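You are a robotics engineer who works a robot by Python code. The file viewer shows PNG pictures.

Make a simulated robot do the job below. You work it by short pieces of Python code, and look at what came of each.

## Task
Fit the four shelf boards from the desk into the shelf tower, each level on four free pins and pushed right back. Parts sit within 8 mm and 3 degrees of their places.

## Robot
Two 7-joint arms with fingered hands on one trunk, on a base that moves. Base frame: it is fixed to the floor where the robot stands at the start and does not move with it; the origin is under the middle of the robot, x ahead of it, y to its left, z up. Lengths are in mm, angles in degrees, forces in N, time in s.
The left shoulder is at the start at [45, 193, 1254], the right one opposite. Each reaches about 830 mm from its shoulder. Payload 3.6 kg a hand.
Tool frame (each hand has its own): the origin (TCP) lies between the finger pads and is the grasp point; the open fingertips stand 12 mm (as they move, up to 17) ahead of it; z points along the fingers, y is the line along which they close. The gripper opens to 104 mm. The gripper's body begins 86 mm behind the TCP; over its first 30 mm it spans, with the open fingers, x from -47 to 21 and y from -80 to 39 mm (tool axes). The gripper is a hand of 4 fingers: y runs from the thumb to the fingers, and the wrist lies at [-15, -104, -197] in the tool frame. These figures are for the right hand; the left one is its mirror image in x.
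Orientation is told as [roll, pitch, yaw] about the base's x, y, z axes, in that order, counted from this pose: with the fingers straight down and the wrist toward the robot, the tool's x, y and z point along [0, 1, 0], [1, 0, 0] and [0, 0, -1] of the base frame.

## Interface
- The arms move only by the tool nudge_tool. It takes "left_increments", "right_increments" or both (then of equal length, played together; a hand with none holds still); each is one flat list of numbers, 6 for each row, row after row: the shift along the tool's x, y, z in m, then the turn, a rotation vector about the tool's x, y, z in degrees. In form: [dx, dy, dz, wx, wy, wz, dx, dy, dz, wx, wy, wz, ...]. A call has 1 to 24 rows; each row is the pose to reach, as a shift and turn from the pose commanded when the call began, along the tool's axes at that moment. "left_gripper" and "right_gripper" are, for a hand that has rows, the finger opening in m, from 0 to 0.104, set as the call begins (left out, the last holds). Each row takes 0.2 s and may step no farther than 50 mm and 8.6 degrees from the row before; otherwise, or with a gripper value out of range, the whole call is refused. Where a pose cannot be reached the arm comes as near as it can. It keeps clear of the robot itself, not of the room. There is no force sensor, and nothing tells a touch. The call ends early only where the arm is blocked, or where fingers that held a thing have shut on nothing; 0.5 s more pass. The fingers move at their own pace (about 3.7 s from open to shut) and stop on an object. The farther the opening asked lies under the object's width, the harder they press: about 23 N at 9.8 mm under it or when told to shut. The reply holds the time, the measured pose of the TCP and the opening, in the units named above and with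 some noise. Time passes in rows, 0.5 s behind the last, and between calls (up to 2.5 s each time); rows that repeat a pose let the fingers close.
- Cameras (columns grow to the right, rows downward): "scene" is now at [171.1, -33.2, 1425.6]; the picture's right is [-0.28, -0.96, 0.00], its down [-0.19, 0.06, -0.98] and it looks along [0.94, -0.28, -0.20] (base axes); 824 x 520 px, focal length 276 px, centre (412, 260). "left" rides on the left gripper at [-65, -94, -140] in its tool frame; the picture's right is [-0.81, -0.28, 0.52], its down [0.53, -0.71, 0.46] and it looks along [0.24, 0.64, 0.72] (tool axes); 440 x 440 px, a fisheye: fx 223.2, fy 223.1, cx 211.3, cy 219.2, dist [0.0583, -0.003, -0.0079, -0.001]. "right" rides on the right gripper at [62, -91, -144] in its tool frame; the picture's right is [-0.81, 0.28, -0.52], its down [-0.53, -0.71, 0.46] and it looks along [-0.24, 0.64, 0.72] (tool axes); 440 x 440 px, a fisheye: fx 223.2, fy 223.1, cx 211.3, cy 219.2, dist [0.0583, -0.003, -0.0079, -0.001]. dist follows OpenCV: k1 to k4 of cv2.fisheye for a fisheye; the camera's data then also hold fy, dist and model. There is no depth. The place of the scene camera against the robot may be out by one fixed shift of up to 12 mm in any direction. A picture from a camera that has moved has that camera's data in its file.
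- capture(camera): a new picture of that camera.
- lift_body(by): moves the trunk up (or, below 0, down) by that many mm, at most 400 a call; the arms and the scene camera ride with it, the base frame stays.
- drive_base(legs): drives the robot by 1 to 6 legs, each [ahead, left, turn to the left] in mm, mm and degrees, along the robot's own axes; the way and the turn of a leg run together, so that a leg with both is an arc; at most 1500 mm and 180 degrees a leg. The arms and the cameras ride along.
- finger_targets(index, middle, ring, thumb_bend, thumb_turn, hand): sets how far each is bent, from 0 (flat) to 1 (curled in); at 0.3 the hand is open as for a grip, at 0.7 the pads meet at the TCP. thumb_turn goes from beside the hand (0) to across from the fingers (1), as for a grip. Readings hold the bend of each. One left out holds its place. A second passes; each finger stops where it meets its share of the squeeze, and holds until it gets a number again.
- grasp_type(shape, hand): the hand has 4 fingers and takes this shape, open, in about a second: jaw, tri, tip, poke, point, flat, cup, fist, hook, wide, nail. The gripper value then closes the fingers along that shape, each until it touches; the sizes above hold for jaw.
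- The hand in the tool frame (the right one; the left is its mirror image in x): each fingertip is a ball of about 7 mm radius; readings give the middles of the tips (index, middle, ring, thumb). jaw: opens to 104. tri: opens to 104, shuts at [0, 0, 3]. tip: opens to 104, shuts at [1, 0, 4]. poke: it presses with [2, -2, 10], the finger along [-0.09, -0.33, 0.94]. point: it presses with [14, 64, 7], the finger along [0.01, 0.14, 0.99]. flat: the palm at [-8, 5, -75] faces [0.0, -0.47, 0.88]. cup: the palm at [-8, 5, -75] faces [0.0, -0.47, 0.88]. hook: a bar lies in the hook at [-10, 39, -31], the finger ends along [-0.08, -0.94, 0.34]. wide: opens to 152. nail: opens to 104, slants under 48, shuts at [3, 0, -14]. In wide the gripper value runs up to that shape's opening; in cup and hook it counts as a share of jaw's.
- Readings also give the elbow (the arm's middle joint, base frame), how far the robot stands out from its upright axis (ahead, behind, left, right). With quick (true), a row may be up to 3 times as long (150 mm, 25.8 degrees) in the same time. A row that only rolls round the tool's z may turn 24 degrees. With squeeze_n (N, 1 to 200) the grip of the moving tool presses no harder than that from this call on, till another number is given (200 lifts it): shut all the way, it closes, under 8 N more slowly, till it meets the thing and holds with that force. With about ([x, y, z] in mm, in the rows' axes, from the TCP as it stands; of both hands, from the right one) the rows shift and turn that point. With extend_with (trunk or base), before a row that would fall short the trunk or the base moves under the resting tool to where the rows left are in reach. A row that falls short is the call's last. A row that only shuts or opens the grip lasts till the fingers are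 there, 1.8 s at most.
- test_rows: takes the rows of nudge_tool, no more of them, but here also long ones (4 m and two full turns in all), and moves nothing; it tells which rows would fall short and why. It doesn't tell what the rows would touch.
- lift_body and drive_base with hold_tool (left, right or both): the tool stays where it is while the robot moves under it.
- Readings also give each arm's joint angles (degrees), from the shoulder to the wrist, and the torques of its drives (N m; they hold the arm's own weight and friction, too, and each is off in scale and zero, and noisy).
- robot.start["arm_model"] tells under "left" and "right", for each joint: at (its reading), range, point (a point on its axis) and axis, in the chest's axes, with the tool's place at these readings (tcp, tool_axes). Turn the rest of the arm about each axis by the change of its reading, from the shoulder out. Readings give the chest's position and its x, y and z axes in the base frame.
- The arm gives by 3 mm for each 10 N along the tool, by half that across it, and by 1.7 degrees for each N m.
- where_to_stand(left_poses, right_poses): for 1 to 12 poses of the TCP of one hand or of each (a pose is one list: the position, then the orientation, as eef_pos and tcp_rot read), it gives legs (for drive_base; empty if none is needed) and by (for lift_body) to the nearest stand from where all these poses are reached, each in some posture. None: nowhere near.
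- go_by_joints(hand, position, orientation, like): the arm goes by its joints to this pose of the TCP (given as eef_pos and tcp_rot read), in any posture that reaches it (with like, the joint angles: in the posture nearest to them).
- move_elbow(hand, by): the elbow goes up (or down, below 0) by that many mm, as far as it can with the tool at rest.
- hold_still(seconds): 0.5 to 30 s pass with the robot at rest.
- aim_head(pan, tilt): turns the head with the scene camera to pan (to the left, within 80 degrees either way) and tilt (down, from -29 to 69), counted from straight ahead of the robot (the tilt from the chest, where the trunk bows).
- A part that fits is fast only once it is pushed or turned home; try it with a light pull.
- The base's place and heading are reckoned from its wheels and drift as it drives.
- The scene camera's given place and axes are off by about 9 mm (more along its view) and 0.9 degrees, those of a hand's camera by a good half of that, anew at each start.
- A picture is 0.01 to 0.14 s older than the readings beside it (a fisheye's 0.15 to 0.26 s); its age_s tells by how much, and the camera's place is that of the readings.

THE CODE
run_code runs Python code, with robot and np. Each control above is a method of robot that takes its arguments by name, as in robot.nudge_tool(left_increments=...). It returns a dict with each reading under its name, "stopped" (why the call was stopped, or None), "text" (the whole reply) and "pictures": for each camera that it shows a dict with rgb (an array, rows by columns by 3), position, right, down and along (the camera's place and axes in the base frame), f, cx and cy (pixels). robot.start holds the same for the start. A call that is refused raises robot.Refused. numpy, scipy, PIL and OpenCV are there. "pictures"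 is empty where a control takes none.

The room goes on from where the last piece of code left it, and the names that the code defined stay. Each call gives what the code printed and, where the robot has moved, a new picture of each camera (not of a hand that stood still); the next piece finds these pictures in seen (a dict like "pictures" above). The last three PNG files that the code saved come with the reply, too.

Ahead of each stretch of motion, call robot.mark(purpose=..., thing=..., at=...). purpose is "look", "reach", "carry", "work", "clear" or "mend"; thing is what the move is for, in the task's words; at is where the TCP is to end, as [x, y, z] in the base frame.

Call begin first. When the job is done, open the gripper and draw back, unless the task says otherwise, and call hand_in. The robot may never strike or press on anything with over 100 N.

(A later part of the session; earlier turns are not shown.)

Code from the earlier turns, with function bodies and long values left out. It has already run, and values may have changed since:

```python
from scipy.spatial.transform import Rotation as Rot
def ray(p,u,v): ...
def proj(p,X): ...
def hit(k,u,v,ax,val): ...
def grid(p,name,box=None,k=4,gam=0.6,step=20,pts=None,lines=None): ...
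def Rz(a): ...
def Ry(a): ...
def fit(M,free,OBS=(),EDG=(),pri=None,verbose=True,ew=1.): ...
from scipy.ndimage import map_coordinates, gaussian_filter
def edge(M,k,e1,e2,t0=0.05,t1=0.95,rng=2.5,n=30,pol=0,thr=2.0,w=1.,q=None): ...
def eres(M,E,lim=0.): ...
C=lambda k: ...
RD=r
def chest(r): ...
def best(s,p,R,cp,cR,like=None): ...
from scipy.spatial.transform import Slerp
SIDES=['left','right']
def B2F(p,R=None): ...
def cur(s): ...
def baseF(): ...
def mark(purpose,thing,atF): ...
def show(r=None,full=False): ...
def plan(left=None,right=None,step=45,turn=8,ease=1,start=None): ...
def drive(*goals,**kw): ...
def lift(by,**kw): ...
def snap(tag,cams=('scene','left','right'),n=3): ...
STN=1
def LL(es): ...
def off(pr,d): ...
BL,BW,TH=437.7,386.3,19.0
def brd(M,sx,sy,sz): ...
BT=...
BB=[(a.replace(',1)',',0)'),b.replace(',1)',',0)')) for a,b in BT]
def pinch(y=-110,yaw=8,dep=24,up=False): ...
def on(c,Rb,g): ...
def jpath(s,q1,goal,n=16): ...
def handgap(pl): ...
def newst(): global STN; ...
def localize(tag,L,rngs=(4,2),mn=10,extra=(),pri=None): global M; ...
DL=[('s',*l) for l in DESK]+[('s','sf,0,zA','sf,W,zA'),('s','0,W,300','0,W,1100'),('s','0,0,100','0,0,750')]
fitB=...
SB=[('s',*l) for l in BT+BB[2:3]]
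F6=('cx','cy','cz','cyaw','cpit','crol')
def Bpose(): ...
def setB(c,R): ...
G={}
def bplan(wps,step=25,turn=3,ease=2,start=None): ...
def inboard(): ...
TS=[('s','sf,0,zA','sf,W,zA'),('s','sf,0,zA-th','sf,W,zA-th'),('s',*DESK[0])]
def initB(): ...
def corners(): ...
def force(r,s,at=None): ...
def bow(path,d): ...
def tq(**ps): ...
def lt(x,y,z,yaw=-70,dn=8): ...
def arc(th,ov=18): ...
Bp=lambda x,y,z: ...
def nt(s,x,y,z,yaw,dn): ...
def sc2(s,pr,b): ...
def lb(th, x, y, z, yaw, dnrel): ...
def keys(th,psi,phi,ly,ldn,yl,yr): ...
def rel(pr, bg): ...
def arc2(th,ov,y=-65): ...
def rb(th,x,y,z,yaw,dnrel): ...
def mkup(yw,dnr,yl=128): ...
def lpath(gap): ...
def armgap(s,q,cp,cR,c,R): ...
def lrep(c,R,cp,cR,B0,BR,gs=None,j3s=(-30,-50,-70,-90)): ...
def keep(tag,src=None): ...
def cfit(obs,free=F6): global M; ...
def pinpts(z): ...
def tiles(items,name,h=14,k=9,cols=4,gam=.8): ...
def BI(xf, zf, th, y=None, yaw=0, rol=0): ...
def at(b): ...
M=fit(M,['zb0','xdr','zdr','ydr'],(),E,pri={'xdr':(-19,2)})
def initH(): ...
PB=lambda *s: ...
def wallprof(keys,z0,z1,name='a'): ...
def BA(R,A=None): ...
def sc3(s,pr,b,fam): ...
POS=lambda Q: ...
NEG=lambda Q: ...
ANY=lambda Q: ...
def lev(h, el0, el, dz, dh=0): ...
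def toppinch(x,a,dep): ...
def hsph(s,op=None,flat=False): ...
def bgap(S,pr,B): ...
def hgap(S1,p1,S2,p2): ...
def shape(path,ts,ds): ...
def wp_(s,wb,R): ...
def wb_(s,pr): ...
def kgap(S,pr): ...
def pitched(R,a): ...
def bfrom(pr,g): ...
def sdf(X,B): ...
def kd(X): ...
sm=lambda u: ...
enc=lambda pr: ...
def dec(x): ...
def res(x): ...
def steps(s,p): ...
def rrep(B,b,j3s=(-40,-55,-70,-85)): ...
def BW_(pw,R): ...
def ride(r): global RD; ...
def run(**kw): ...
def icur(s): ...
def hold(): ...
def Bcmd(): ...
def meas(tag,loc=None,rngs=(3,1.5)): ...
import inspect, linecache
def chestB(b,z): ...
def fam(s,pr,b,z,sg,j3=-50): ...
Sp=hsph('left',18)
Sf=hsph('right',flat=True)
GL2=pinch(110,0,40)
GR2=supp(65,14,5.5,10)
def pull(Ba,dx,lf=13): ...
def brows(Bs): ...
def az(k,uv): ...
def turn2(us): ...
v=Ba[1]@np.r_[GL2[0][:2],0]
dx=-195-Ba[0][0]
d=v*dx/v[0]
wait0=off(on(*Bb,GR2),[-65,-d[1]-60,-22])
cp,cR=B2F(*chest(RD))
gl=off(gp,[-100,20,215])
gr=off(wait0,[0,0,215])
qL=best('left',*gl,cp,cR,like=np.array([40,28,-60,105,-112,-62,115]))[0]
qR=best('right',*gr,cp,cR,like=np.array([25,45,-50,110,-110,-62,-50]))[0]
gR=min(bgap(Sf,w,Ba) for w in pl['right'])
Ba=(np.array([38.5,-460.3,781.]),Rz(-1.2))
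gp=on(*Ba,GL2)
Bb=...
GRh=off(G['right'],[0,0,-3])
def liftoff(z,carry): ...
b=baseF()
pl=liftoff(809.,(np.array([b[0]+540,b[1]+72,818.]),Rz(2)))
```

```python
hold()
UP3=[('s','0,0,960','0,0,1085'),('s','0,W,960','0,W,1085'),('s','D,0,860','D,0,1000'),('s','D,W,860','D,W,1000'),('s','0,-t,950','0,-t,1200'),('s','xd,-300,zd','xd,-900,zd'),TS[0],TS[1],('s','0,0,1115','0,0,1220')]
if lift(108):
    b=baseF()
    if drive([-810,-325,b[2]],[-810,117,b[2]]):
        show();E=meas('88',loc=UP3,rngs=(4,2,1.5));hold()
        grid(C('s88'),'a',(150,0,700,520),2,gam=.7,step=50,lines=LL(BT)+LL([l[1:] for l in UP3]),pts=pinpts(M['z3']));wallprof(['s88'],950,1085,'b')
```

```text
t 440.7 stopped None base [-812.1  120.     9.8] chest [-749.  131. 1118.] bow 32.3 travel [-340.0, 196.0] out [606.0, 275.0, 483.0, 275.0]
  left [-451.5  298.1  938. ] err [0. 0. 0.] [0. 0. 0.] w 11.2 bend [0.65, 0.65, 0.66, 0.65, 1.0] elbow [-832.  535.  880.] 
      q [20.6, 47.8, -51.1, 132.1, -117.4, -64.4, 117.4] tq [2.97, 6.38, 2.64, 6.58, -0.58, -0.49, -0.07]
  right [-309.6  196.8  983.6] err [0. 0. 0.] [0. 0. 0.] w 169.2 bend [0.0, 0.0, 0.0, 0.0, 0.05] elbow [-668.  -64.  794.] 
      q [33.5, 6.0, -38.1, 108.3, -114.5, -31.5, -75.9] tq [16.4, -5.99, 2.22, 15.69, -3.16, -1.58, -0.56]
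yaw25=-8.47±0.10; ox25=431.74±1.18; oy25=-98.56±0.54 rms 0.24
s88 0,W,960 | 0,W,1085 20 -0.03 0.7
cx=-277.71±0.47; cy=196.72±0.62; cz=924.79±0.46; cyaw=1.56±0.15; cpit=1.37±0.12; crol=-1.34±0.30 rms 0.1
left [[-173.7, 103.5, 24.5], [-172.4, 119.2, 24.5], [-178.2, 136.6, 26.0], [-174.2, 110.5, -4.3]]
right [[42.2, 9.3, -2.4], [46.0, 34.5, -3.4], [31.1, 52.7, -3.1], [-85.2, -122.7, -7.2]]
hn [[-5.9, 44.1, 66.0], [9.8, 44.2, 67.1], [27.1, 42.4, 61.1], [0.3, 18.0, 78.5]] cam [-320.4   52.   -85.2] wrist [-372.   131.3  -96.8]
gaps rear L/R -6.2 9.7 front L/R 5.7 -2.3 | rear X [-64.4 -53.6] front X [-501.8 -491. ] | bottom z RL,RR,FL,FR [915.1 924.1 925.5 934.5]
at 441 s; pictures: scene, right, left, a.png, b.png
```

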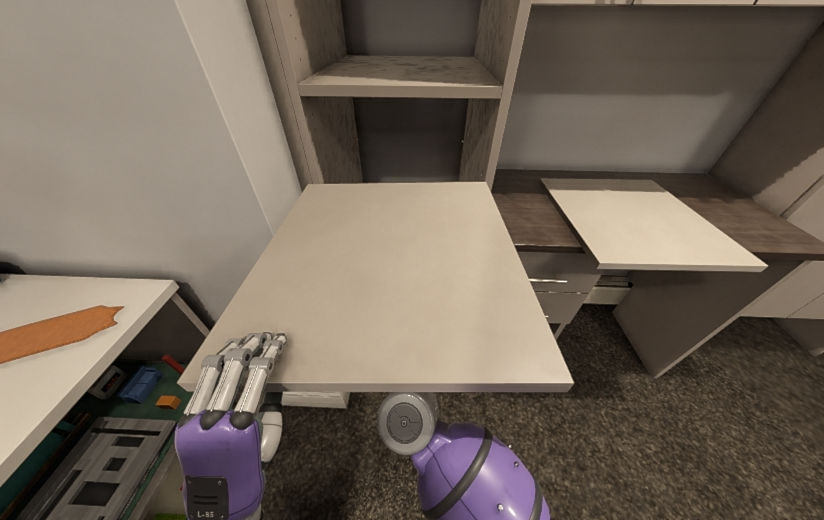

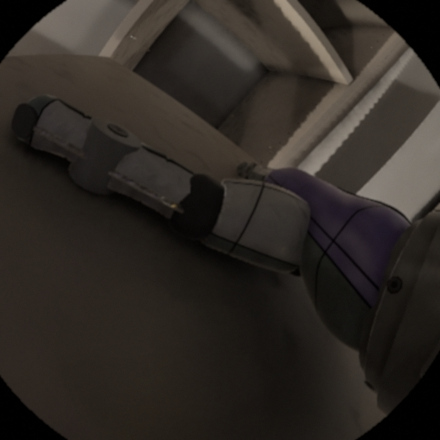

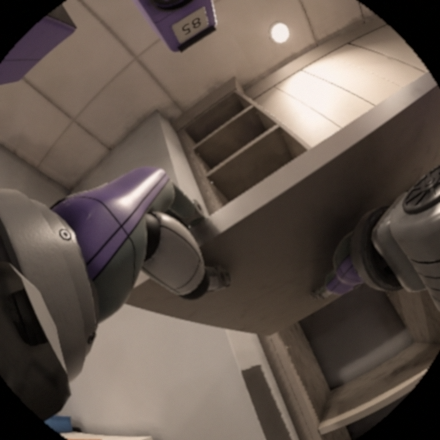

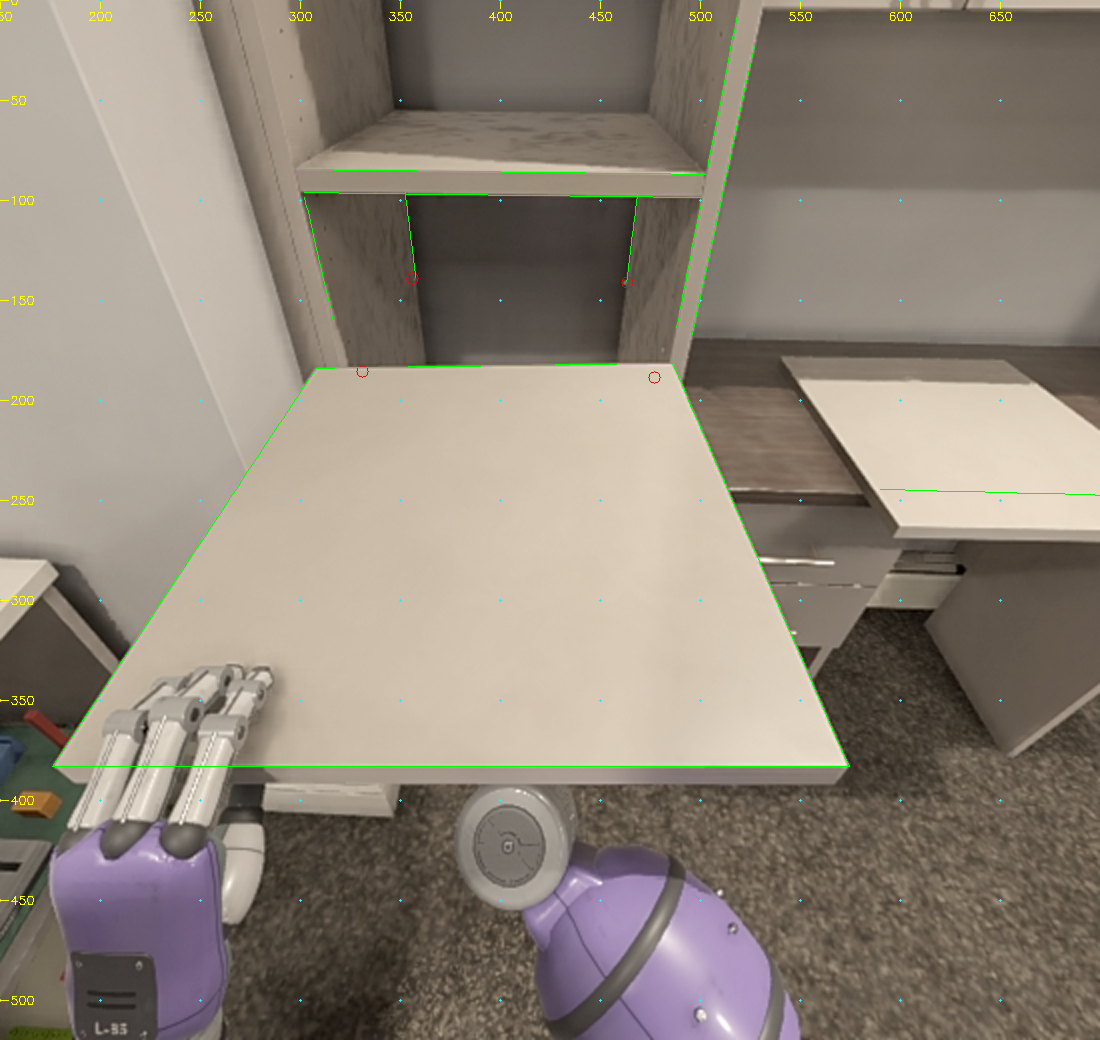

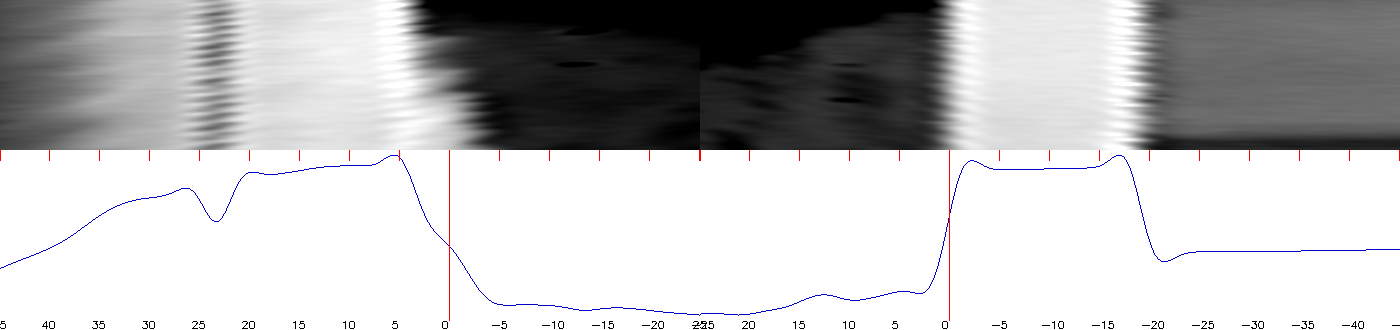

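```python
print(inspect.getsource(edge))
def seam(k,z0,z1,n=24):
    q=C(k);g=np.asarray(q['rgb'],float).mean(2);ys=M['W']+19+np.linspace(-8,8,81);zs=np.linspace(z0,z1,150);Y,Z=np.meshgrid(ys,zs);U=proj(q,np.c_[np.zeros(Y.size),Y.ravel(),Z.ravel()])
    v=map_coordinates(g,[U[:,1],U[:,0]],order=3).reshape(Y.shape).mean(0);y=ys[np.argmin(v)]
    return (k,f'0,W+19,{z0}',f'0,W+19,{z1}',proj(q,np.c_[np.zeros(n),np.full(n,y),np.linspace(z0,z1,n)]))
def loc2(tag,L,z0,z1,rngs=(4,2,1.5),extra=()):
    global M
    fr=[k+str(STN) for k in ['yaw','ox','oy']];pr={fr[0]:(M[fr[0]],1.),fr[1]:(M[fr[1]],15),fr[2]:(M[fr[2]],15)}
    for i,rng in enumerate(rngs):
        E=[e for e in (edge(M,l[0]+tag,*l[1:],rng=rng) for l in L) if e and len(e[3])>=10];E.append(seam('s'+tag,z0,z1)+tuple(E[0][4:]))
        M=fit(M,fr+list(extra),(),E,pri=pr,verbose=i==len(rngs)-1)
    eres(M,E,0.3);return E
UP3=[('s','0,0,960','0,0,1085'),('s','D,0,800','D,0,1000'),('s','D,W,800','D,W,1000'),('s','D,0,1120','D,0,1280'),('s','D,W,1120','D,W,1280'),('s','0,-t,950','0,-t,1200'),('s','0,0,1115','0,0,1220')]
E=loc2('88',UP3,950,1200);print(baseF());setB(*Bcmd());fitB('88',SB[:4],free=F6,rngs=(3,1.5),pri=PB(5,5,5,1.5,1.5,1.5));corners();hold();wallprof(['s88'],950,1200,'b')
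print(hit(C('s88'),400,86,0,3),hit(C('s88'),400,97.5,0,3),hit(C('s88'),400,55.7,0,442))
```

```text
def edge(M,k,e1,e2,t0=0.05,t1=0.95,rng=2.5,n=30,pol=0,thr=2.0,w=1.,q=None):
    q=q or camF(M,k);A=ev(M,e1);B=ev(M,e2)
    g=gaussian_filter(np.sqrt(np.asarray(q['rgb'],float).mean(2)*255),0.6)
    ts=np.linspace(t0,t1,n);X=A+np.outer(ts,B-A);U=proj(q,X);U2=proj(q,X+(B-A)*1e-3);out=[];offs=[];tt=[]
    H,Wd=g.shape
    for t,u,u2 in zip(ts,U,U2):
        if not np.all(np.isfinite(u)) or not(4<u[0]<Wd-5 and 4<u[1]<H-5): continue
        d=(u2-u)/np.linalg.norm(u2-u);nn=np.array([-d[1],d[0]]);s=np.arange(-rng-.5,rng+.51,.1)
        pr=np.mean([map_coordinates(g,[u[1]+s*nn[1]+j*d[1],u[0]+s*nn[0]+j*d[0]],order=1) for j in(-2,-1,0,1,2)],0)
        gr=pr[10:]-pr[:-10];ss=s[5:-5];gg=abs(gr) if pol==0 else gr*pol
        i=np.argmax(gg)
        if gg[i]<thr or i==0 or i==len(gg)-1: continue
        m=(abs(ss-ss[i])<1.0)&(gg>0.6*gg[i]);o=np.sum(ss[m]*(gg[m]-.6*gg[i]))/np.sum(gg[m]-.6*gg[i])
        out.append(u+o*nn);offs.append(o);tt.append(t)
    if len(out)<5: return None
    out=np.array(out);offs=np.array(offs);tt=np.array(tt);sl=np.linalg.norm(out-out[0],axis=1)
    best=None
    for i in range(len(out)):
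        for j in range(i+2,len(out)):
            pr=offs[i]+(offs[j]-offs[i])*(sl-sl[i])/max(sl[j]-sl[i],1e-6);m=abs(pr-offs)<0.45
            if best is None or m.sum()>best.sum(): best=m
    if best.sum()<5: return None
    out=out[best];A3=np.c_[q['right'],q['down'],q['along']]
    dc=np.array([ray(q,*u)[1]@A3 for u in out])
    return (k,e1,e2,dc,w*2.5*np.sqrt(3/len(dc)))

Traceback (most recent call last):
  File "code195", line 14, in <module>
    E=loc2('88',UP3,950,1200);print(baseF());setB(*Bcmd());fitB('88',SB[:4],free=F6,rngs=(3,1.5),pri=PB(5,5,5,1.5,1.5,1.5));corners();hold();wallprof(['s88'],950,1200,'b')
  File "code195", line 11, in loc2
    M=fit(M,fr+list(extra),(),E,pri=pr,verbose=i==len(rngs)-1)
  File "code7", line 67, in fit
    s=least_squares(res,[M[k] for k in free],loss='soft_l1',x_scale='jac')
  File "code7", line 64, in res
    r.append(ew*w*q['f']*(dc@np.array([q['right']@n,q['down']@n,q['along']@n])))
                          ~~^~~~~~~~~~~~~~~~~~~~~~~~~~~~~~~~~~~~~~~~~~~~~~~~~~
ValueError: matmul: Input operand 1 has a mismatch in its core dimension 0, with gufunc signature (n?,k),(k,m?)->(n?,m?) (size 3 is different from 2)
at 441 s; pictures: none, as the robot has not moved
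```

```python
_seam=seam
def seam(k,z0,z1):
    e=_seam(k,z0,z1);q=C(k);A3=np.c_[q['right'],q['down'],q['along']];return (*e[:3],np.array([ray(q,*u)[1]@A3 for u in e[3]]))
E=loc2('88',UP3,950,1200);print(baseF());setB(*Bcmd());fitB('88',SB[:4],free=F6,rngs=(3,1.5),pri=PB(5,5,5,1.5,1.5,1.5));corners();hold();wallprof(['s88'],950,1200,'b')
print(hit(C('s88'),400,86,0,3),hit(C('s88'),400,97.5,0,3),hit(C('s88'),400,55.7,0,442))
```

```text
yaw25=-8.74±0.08; ox25=424.85±1.13; oy25=-95.67±0.50 rms 0.1
[-812.391  119.811    9.841]
cx=-271.40±0.47; cy=193.64±0.62; cz=924.81±0.46; cyaw=1.82±0.15; cpit=1.37±0.12; crol=-1.35±0.29 rms 0.09
gaps rear L/R -4.1 7.6 front L/R 9.8 -6.3 | rear X [-59.  -46.5] front X [-496.3 -483.8] | bottom z RL,RR,FL,FR [915.  924.1 925.5 934.6]
[   3.   192.4 1108.2] [   3.   192.9 1089. ] [ 442.   225.  1109.9]
at 441 s; pictures: b.png
```

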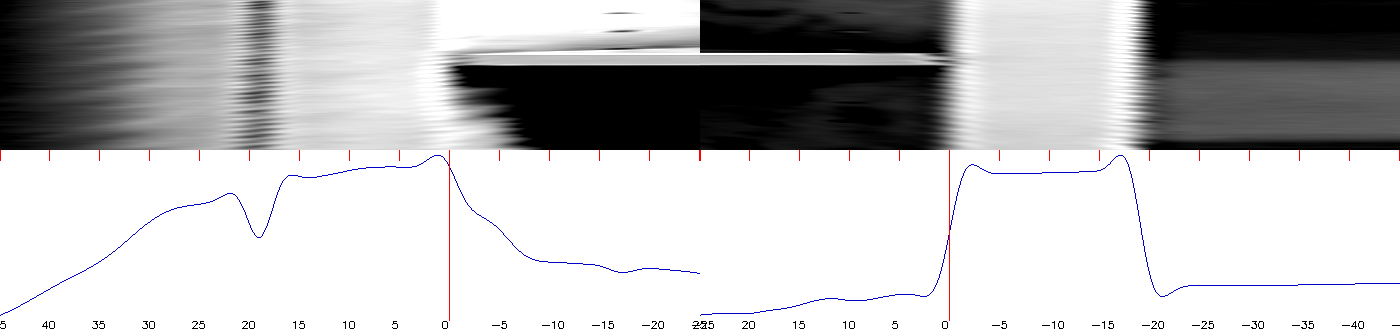

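```python
zi=921;pi_=0.7
pl=bplan([BI(-24,zi,pi_,y=202,yaw=2.5),BI(-5,zi,pi_,y=201.5,yaw=3),BI(-2,zi,pi_,y=193,yaw=3)],step=10,turn=1,ease=1)
F0=[force(RD,s) for s in SIDES]
if tq(**pl)=='ok' and run(**pl):
    E=meas('89');print([force(RD,s)-f for s,f in zip(SIDES,F0)])
    cr=brd(M,1,-1,1);cl=brd(M,1,1,1);print(cr,cl)
    if 5<cr[0]<15 and -1.5<cr[1]<3 and cl[0]<-6 and abs(M['cyaw']-3.2)<.7:
        pl=brows([BI(x,zi,pi_,y=y,yaw=w) for x,y,w in((-2,190,2.9),(-1,189.5,2.3),(3,190,1.5),(10,191.5,.7),(18,193,.1),(24,194,-.2))])
        if tq(**pl)=='ok' and run(**pl):
            show();E=meas('90');print([force(RD,s)-f for s,f in zip(SIDES,F0)])
            tiles([('s90',brd(M,1,sy,1)) for sy in(1,-1)],'a',h=24,k=10,cols=2)
```

```text
cx=-221.82±0.58; cy=181.85±0.64; cz=923.37±0.47; cyaw=3.18±0.17; cpit=0.76±0.12; crol=0.21±0.29 rms 0.1
left [[-174.2, 103.4, 25.7], [-173.9, 121.0, 25.9], [-178.3, 135.9, 25.8], [-175.9, 110.7, -4.2]]
right [[42.1, 6.7, -3.9], [45.9, 31.9, -5.0], [30.3, 49.9, -4.8], [-85.5, -125.1, -7.8]]
hn [[-6.4, 45.7, 66.6], [11.2, 45.5, 66.6], [26.0, 43.1, 62.6], [0.3, 18.0, 78.5]] cam [-322.2   52.   -84.7] wrist [-373.7  131.4  -96.8]
gaps rear L/R 3.1 1.1 front L/R 27.4 -23.2 | rear X [-14.    7.4] front X [-451.  -429.6] | bottom z RL,RR,FL,FR [921.2 919.7 927.  925.6]
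[array([-1.1,  0.6,  0.7]), array([ 2.3, -0.1,  1. ])]
[  7.634   1.083 938.736] [-13.773 386.786 940.182]
t 444.3 stopped None base [-812.4  119.7    9.8] chest [-749.  131. 1118.] bow 32.3 travel [-340.0, 196.0] out [681.0, 275.0, 466.0, 266.0]
  left [-374.5  305.3  937.1] err [-0.1 -0.2  1.7] [-0.  -0.2  0.5] w 11.2 bend [0.65, 0.65, 0.65, 0.65, 1.0] elbow [-782.  519.  866.] 
      q [32.4, 43.2, -47.9, 122.7, -111.5, -56.6, 122.2] tq [5.82, 6.87, 5.06, 6.47, -0.54, -0.91, -0.01]
  right [-235.5  196.5  980.6] err [-0.1 -1.  -2.1] [ 0.1  0.4 -0. ] w 169.5 bend [0.0, 0.0, 0.0, 0.0, 0.05] elbow [-605.  -46.  808.] 
      q [45.6, 4.7, -36.5, 93.9, -114.7, -34.2, -68.1] tq [20.64, -4.44, 5.5, 15.65, -2.97, -2.31, -0.72]
  ! left joints allow a turn about the tool's z of [80.0, -130.0]
  ! right joints allow a turn about the tool's z of [140.0, -90.0]
cx=-195.96±0.70; cy=194.90±0.60; cz=923.16±0.54; cyaw=-0.18±0.17; cpit=0.58±0.12; crol=0.11±0.28 rms 0.09
left [[-174.1, 103.1, 26.0], [-174.0, 120.7, 26.2], [-178.6, 135.5, 26.2], [-175.8, 110.5, -3.9]]
right [[41.7, 8.7, -4.6], [45.8, 32.4, -4.5], [30.1, 50.5, -4.2], [-85.9, -124.4, -7.4]]
hn [[-6.4, 45.7, 66.6], [11.2, 45.5, 66.6], [26.0, 43.1, 62.6], [0.3, 18.0, 78.5]] cam [-321.4   50.2  -84.7] wrist [-373.9  128.9  -96.5]
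gaps rear L/R 2.6 1.0 front L/R 1.2 2.4 | rear X [23.5 22.3] front X [-414.2 -415.4] | bottom z RL,RR,FL,FR [921.3 920.6 925.7 925. ]
[array([0. , 1.2, 1.2]), array([ 2.6, -0.4,  0.8])]
at 444 s; pictures: scene, right, left, a.png
```

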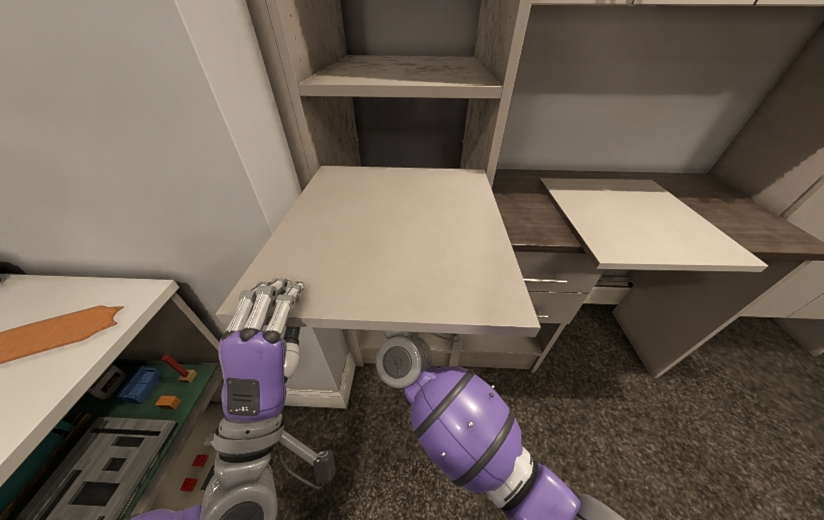

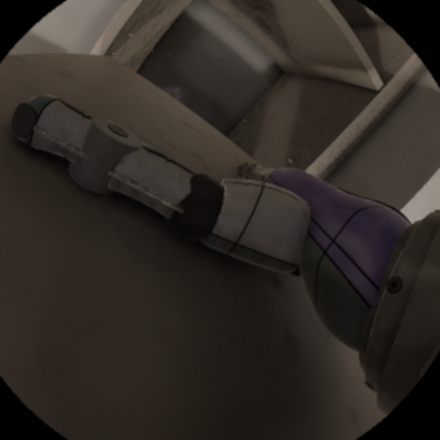

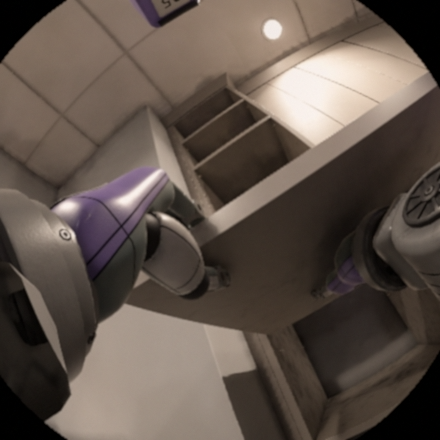

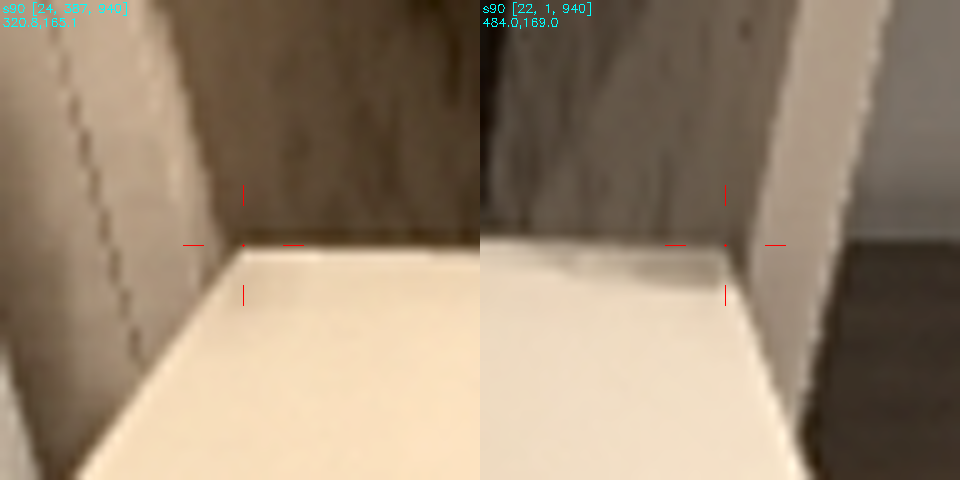

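```python
pl=bplan([BI(124,zi,0.3,y=195,yaw=-.1)],step=20,ease=1)
if tq(**pl)=='ok' and run(**pl):
    E=meas('91');print([force(RD,s)-f for s,f in zip(SIDES,F0)])
    xf=M['cx']+BL/2
    if abs(xf-124)<5 and abs(M['cyaw'])<.6 and brd(M,1,0,0)[2]>905:
        b=baseF();drive([b[0]+293,b[1]+(195-M['cy'])*.5,b[2]]);show()
        newst();snap('92');E=loc2('92',[UP3[0],UP3[3],UP3[4],UP3[5],UP3[6]],970,1200);print([force(RD,s)-f for s,f in zip(SIDES,F0)]);print(baseF(),Bcmd()[0],B2F(RD['left_eef_pos']))
        setB(*Bcmd());grid(C('s92'),'a',(150,100,650,400),3,gam=.7,step=50,lines=LL(BT))
```

```text
cx=-95.69±1.06; cy=194.94±0.61; cz=920.86±0.62; cyaw=-0.32±0.22; cpit=0.29±0.13; crol=0.42±0.29 rms 0.11
left [[-173.4, 102.8, 24.1], [-174.0, 119.6, 25.8], [-176.9, 134.8, 25.9], [-174.3, 109.6, -4.1]]
right [[42.2, 7.5, -4.5], [45.9, 33.3, -5.3], [29.8, 52.5, -4.1], [-84.5, -124.6, -7.9]]
hn [[-6.0, 43.7, 66.6], [10.8, 44.6, 65.3], [26.0, 43.1, 62.6], [0.3, 18.0, 78.5]] cam [-320.2   49.4  -84.3] wrist [-372.5  128.2  -96.3]
gaps rear L/R 3.1 0.4 front L/R 0.7 2.9 | rear X [124.2 122.1] front X [-313.5 -315.6] | bottom z RL,RR,FL,FR [921.2 918.4 923.4 920.5]
[array([0.8, 1.5, 1.3]), array([ 1.4, -0.5, -0.2])]
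t 448.1 stopped None base [-520.6  120.5   10.3] chest [-455.  131. 1118.] bow 32.3 travel [-340.0, 196.0] out [780.0, 275.0, 424.0, 277.0]
  left [ 19.  306.  934.5] err [0. 0. 0.] [0. 0. 0.] w 11.2 bend [0.65, 0.65, 0.65, 0.65, 1.0] elbow [-416.  491.  851.] 
      q [46.9, 33.8, -47.7, 106.2, -109.3, -50.1, 127.9] tq [9.6, 6.02, 6.99, 5.78, -0.21, -1.4, -0.17]
  right [157.6 197.5 978.4] err [0. 0. 0.] [0. 0. 0.] w 169.2 bend [0.0, 0.0, 0.0, 0.0, 0.05] elbow [-226.  -33.  851.] 
      q [63.3, 5.2, -39.2, 70.1, -117.1, -38.1, -51.8] tq [26.68, -4.01, 6.24, 14.53, -2.74, -3.28, -0.68]
yaw26=-8.80±0.09; ox26=424.19±0.59; oy26=-95.93±0.44 rms 0.13
[array([-0.3,  3.9,  1. ]), array([1.5, 0.7, 0. ])]
[-520.106  120.308   10.397] [196.977 197.042 922.033] [ 19.282 306.385 934.5  ]
at 448 s; pictures: scene, right, left, a.png
```

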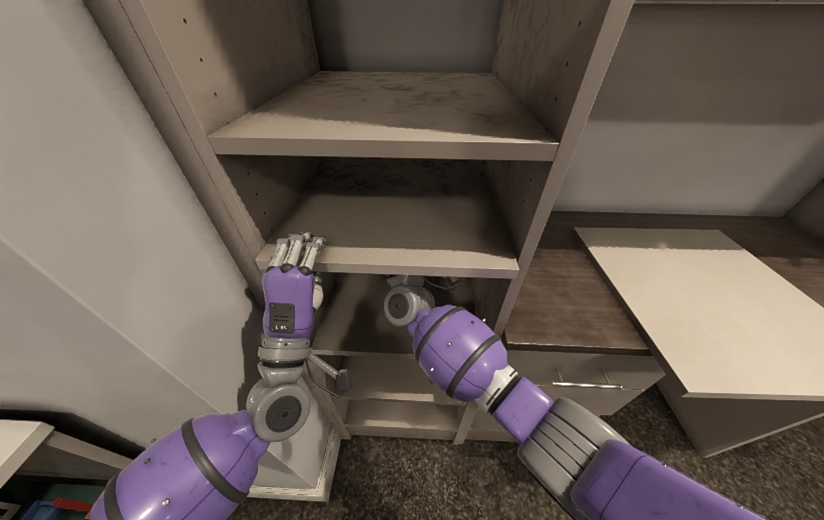

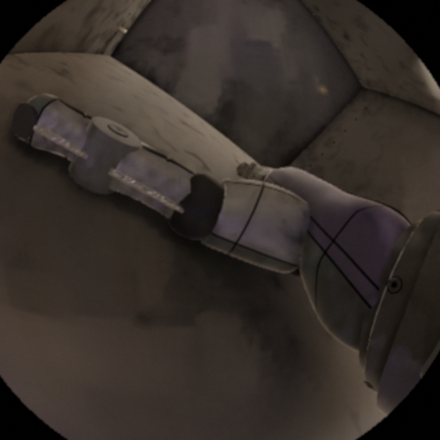

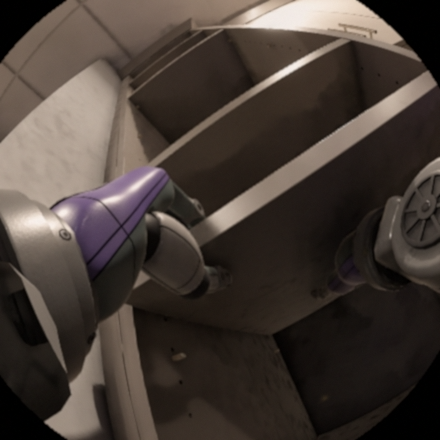

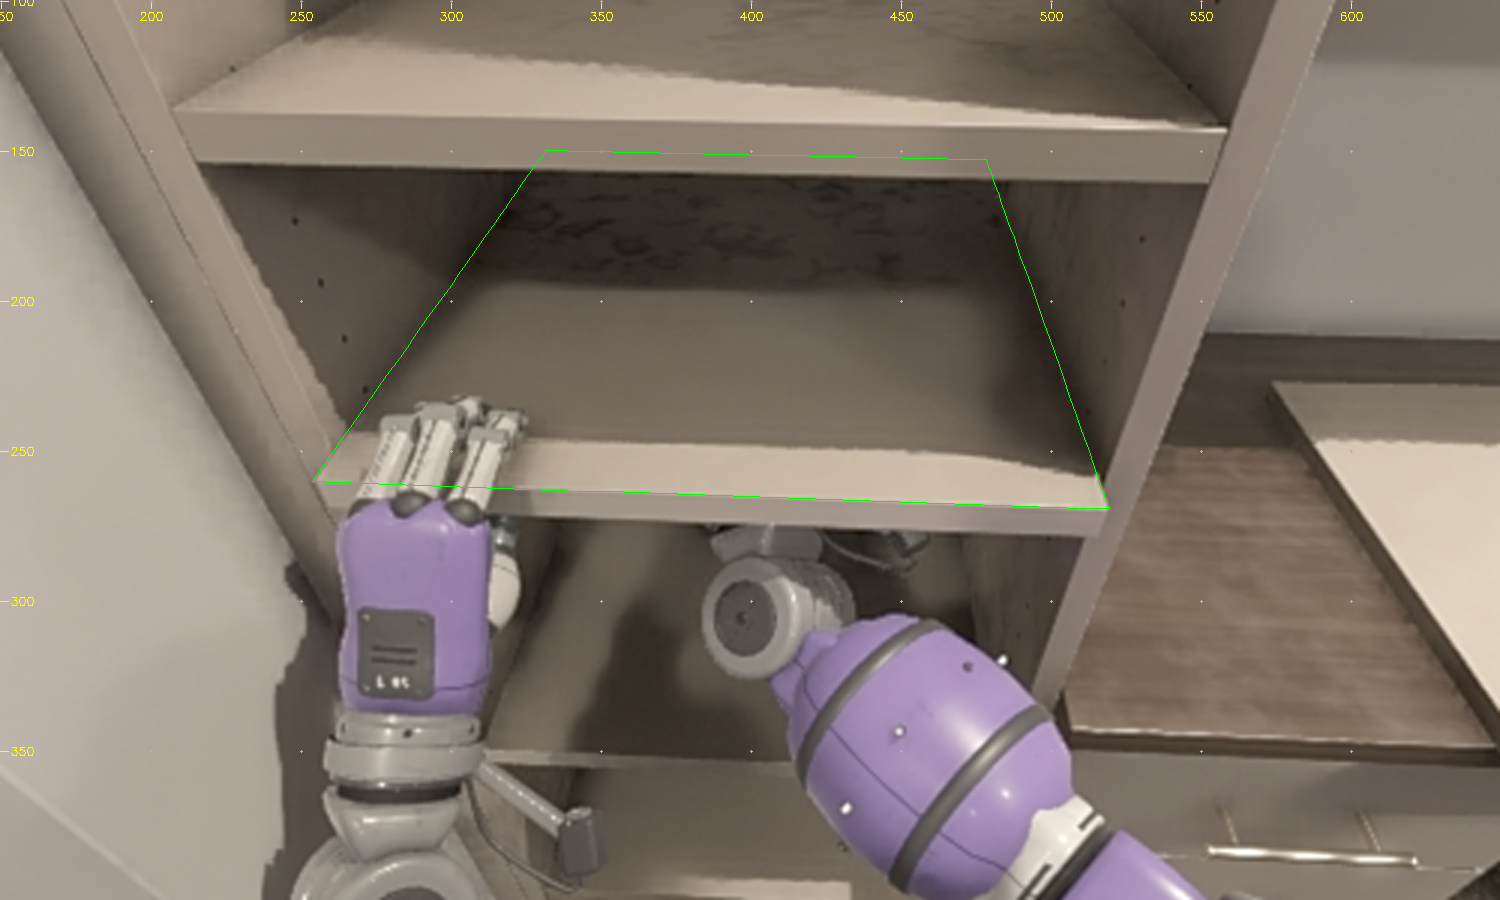

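```python
def setdown(zl,dx,dzr,dy=(0,0)):
    li=icur('left');ri=icur('right');print(li[0],ri[0])
    l1=(np.r_[li[0][:2]+[dx,dy[0]],zl],pinch(110,-1,40)[1])
    p1=plan(left=[l1],right=[off(ri,[dx,dy[1],dzr])],step=9,ease=1,start=dict(left=li,right=ri))
    p2=plan(left=[l1],right=[off(ri,[dx-8,dy[1],dzr-30])],step=15,ease=0,start={s:p1[s][-1] for s in SIDES})
    return {s:p1[s]+p2[s] for s in SIDES}
pl=setdown(892.5,8,-43,(-1.5,-2))
if tq(**pl)=='ok' and run(**pl):
    show(full=True);print([force(RD,s) for s in SIDES]);snap('93')
    grid(C('l93'),'a',(100,180,440,440),3,gam=.5,step=50);grid(C('r93'),'b',(0,0,440,260),3,gam=.5,step=50)
```

```text
[ 17.017 307.293 932.792] [157.535 199.298 982.156]
t 451.1 stopped None base [-520.9  121.6   10. ] chest [-455.  132. 1118.] bow 32.2 travel [-340.0, 196.0] out [778.0, 275.0, 414.0, 270.0]
  left [ 25.4 306.7 891.1] err [ 0.4  0.9 -1.4] [ 0.   0.1 -0. ] w 10.4 bend [0.67, 0.66, 0.67, 0.64, 1.0] elbow [-409.  483.  847.] 
      q [47.4, 31.6, -50.7, 97.9, -113.3, -54.6, 134.5] tq [15.88, 3.33, 8.07, 9.18, -1.84, -2.29, 0.12]
      tips [[-6.8, 10.7, 2.2], [11.2, 11.9, 4.4], [27.4, 12.1, 0.2], [-0.2, -17.2, 3.7]] 
      F [[27.5, 299.9, 901.8], [30.0, 317.8, 903.0], [26.1, 334.1, 903.2], [29.1, 306.5, 873.9]]
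  right [156.4 198.  910.5] err [-1.2  0.7  1.3] [ 0.  -0.2  0.2] w 169.2 bend [0.0, 0.0, 0.0, 0.0, 0.03] elbow [-220.  -22.  860.] 
      q [65.7, 3.7, -46.5, 53.3, -122.9, -50.7, -38.6] tq [13.53, -1.28, 2.5, 5.17, -0.4, -0.77, -0.11]
      tips [[12.2, 97.2, -25.8], [-11.6, 107.9, -21.2], [-33.6, 96.3, -23.3], [107.0, -46.1, -89.9]] 
      F [[237.7, 203.7, 850.3], [242.8, 229.7, 849.2], [225.9, 248.0, 850.5], [110.6, 71.4, 851.0]]
  ! left joints allow a turn about the tool's z of [260.0, -180.0]
  ! right joints allow a turn about the tool's z of [70.0, -30.0]
[array([-1.5, -0.1, 11.8]), array([-2. , -1.7, -0. ])]
at 451 s; pictures: scene, right, left, a.png, b.png
```

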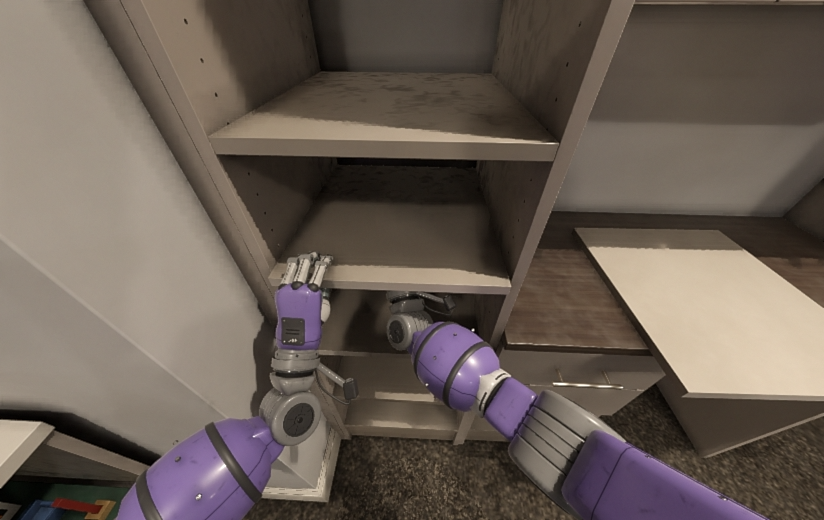

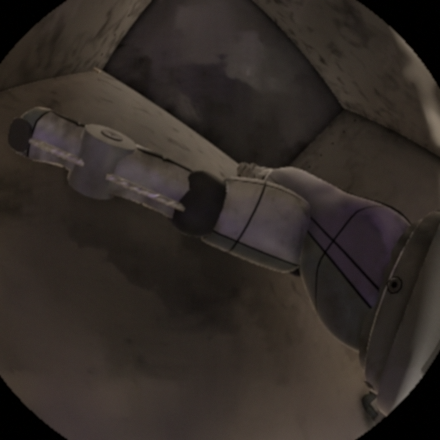

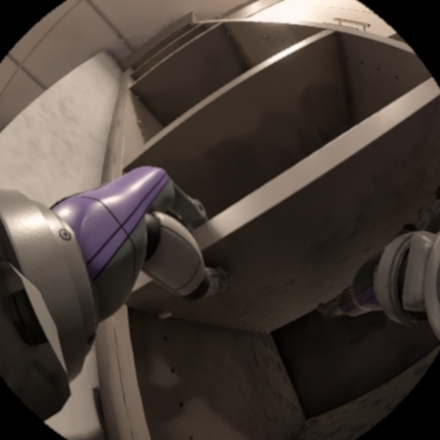

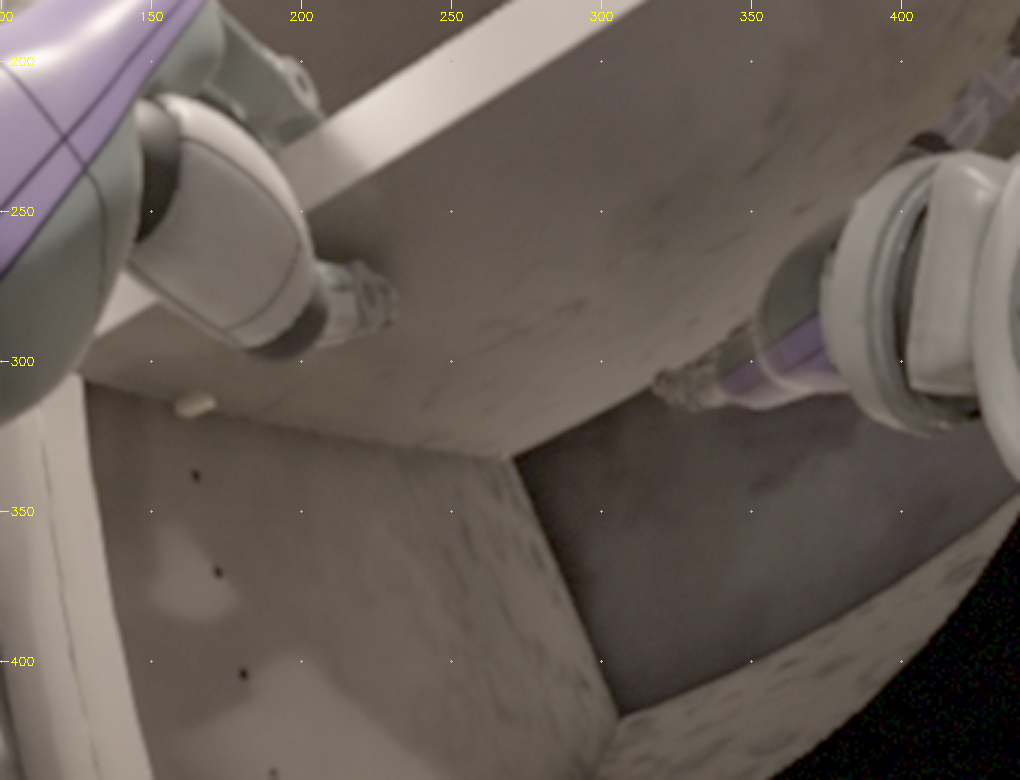

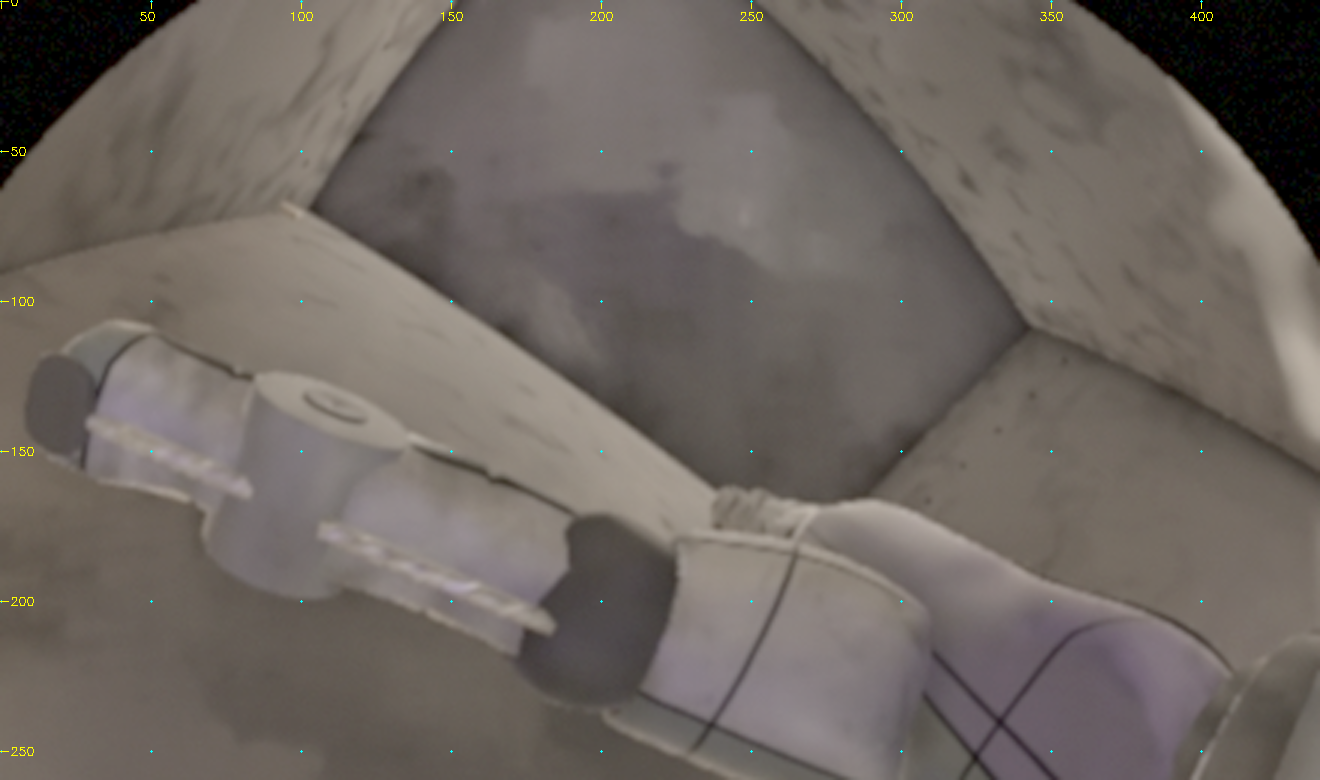

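```python
lc=cur('left');x0=B2F(RD['left_eef_pos'])[0]
pl=plan(left=[off(lc,[8,0,-5]),off(lc,[28,0,-6.5])],step=7,ease=1)
mark('work','shelf board 3',pl['left'][-1][0]-[7,0,0])
if tq(**pl)=='ok' and run(**pl):
    show(full=True);print(B2F(RD['left_eef_pos'])[0]-x0,[force(RD,s) for s in SIDES]);snap('94')
    grid(C('s94'),'a',(200,100,580,380),3,gam=.6,step=50);grid(C('r94'),'b',(0,0,440,260),3,gam=.5,step=50);grid(C('l94'),'c',(100,180,440,440),3,gam=.5,step=50)
```

```text
t 452.7 stopped None base [-521.   121.6   10. ] chest [-457.  131. 1118.] bow 32.1 travel [-340.0, 196.0] out [776.0, 277.0, 403.0, 270.0]
  left [ 45.2 305.5 889.7] err [-7.8 -0.3  3.7] [ 0.  -0.4 -0.1] w 12.6 bend [0.66, 0.65, 0.66, 0.64, 1.0] elbow [-391.  470.  846.] 
      q [50.8, 29.2, -51.4, 92.5, -114.2, -54.8, 137.1] tq [14.71, 3.46, 7.87, 5.04, 0.53, -0.08, -0.07]
      tips [[-6.3, 13.0, 2.6], [11.6, 12.9, 4.1], [26.8, 14.2, -0.1], [1.3, -16.0, 3.1]] 
      F [[47.6, 299.2, 902.7], [49.4, 317.1, 902.6], [45.5, 332.3, 903.9], [48.5, 306.8, 873.7]]
  right [154.8 198.2 911.5] err [-2.7  0.9  2.3] [-0.1 -0.1  0.3] w 169.3 bend [0.0, 0.0, 0.0, 0.0, 0.03] elbow [-220.  -22.  860.] 
      q [65.7, 3.7, -46.5, 53.2, -122.9, -50.7, -38.5] tq [13.81, -1.74, 2.46, 5.32, -0.42, -0.76, -0.08]
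      tips [[12.2, 98.4, -25.4], [-10.9, 106.1, -19.6], [-33.6, 96.3, -23.3], [107.0, -46.1, -89.9]] 
      F [[237.2, 204.3, 851.1], [240.2, 229.2, 852.2], [224.2, 248.3, 851.3], [109.3, 71.4, 852.3]]
  ! left joints allow a turn about the tool's z of [270.0, -180.0]
19.81410389323999 [array([14.3,  1.4,  2. ]), array([-1.7, -1.5,  0.3])]
at 453 s; pictures: scene, left, a.png, b.png, c.png
```

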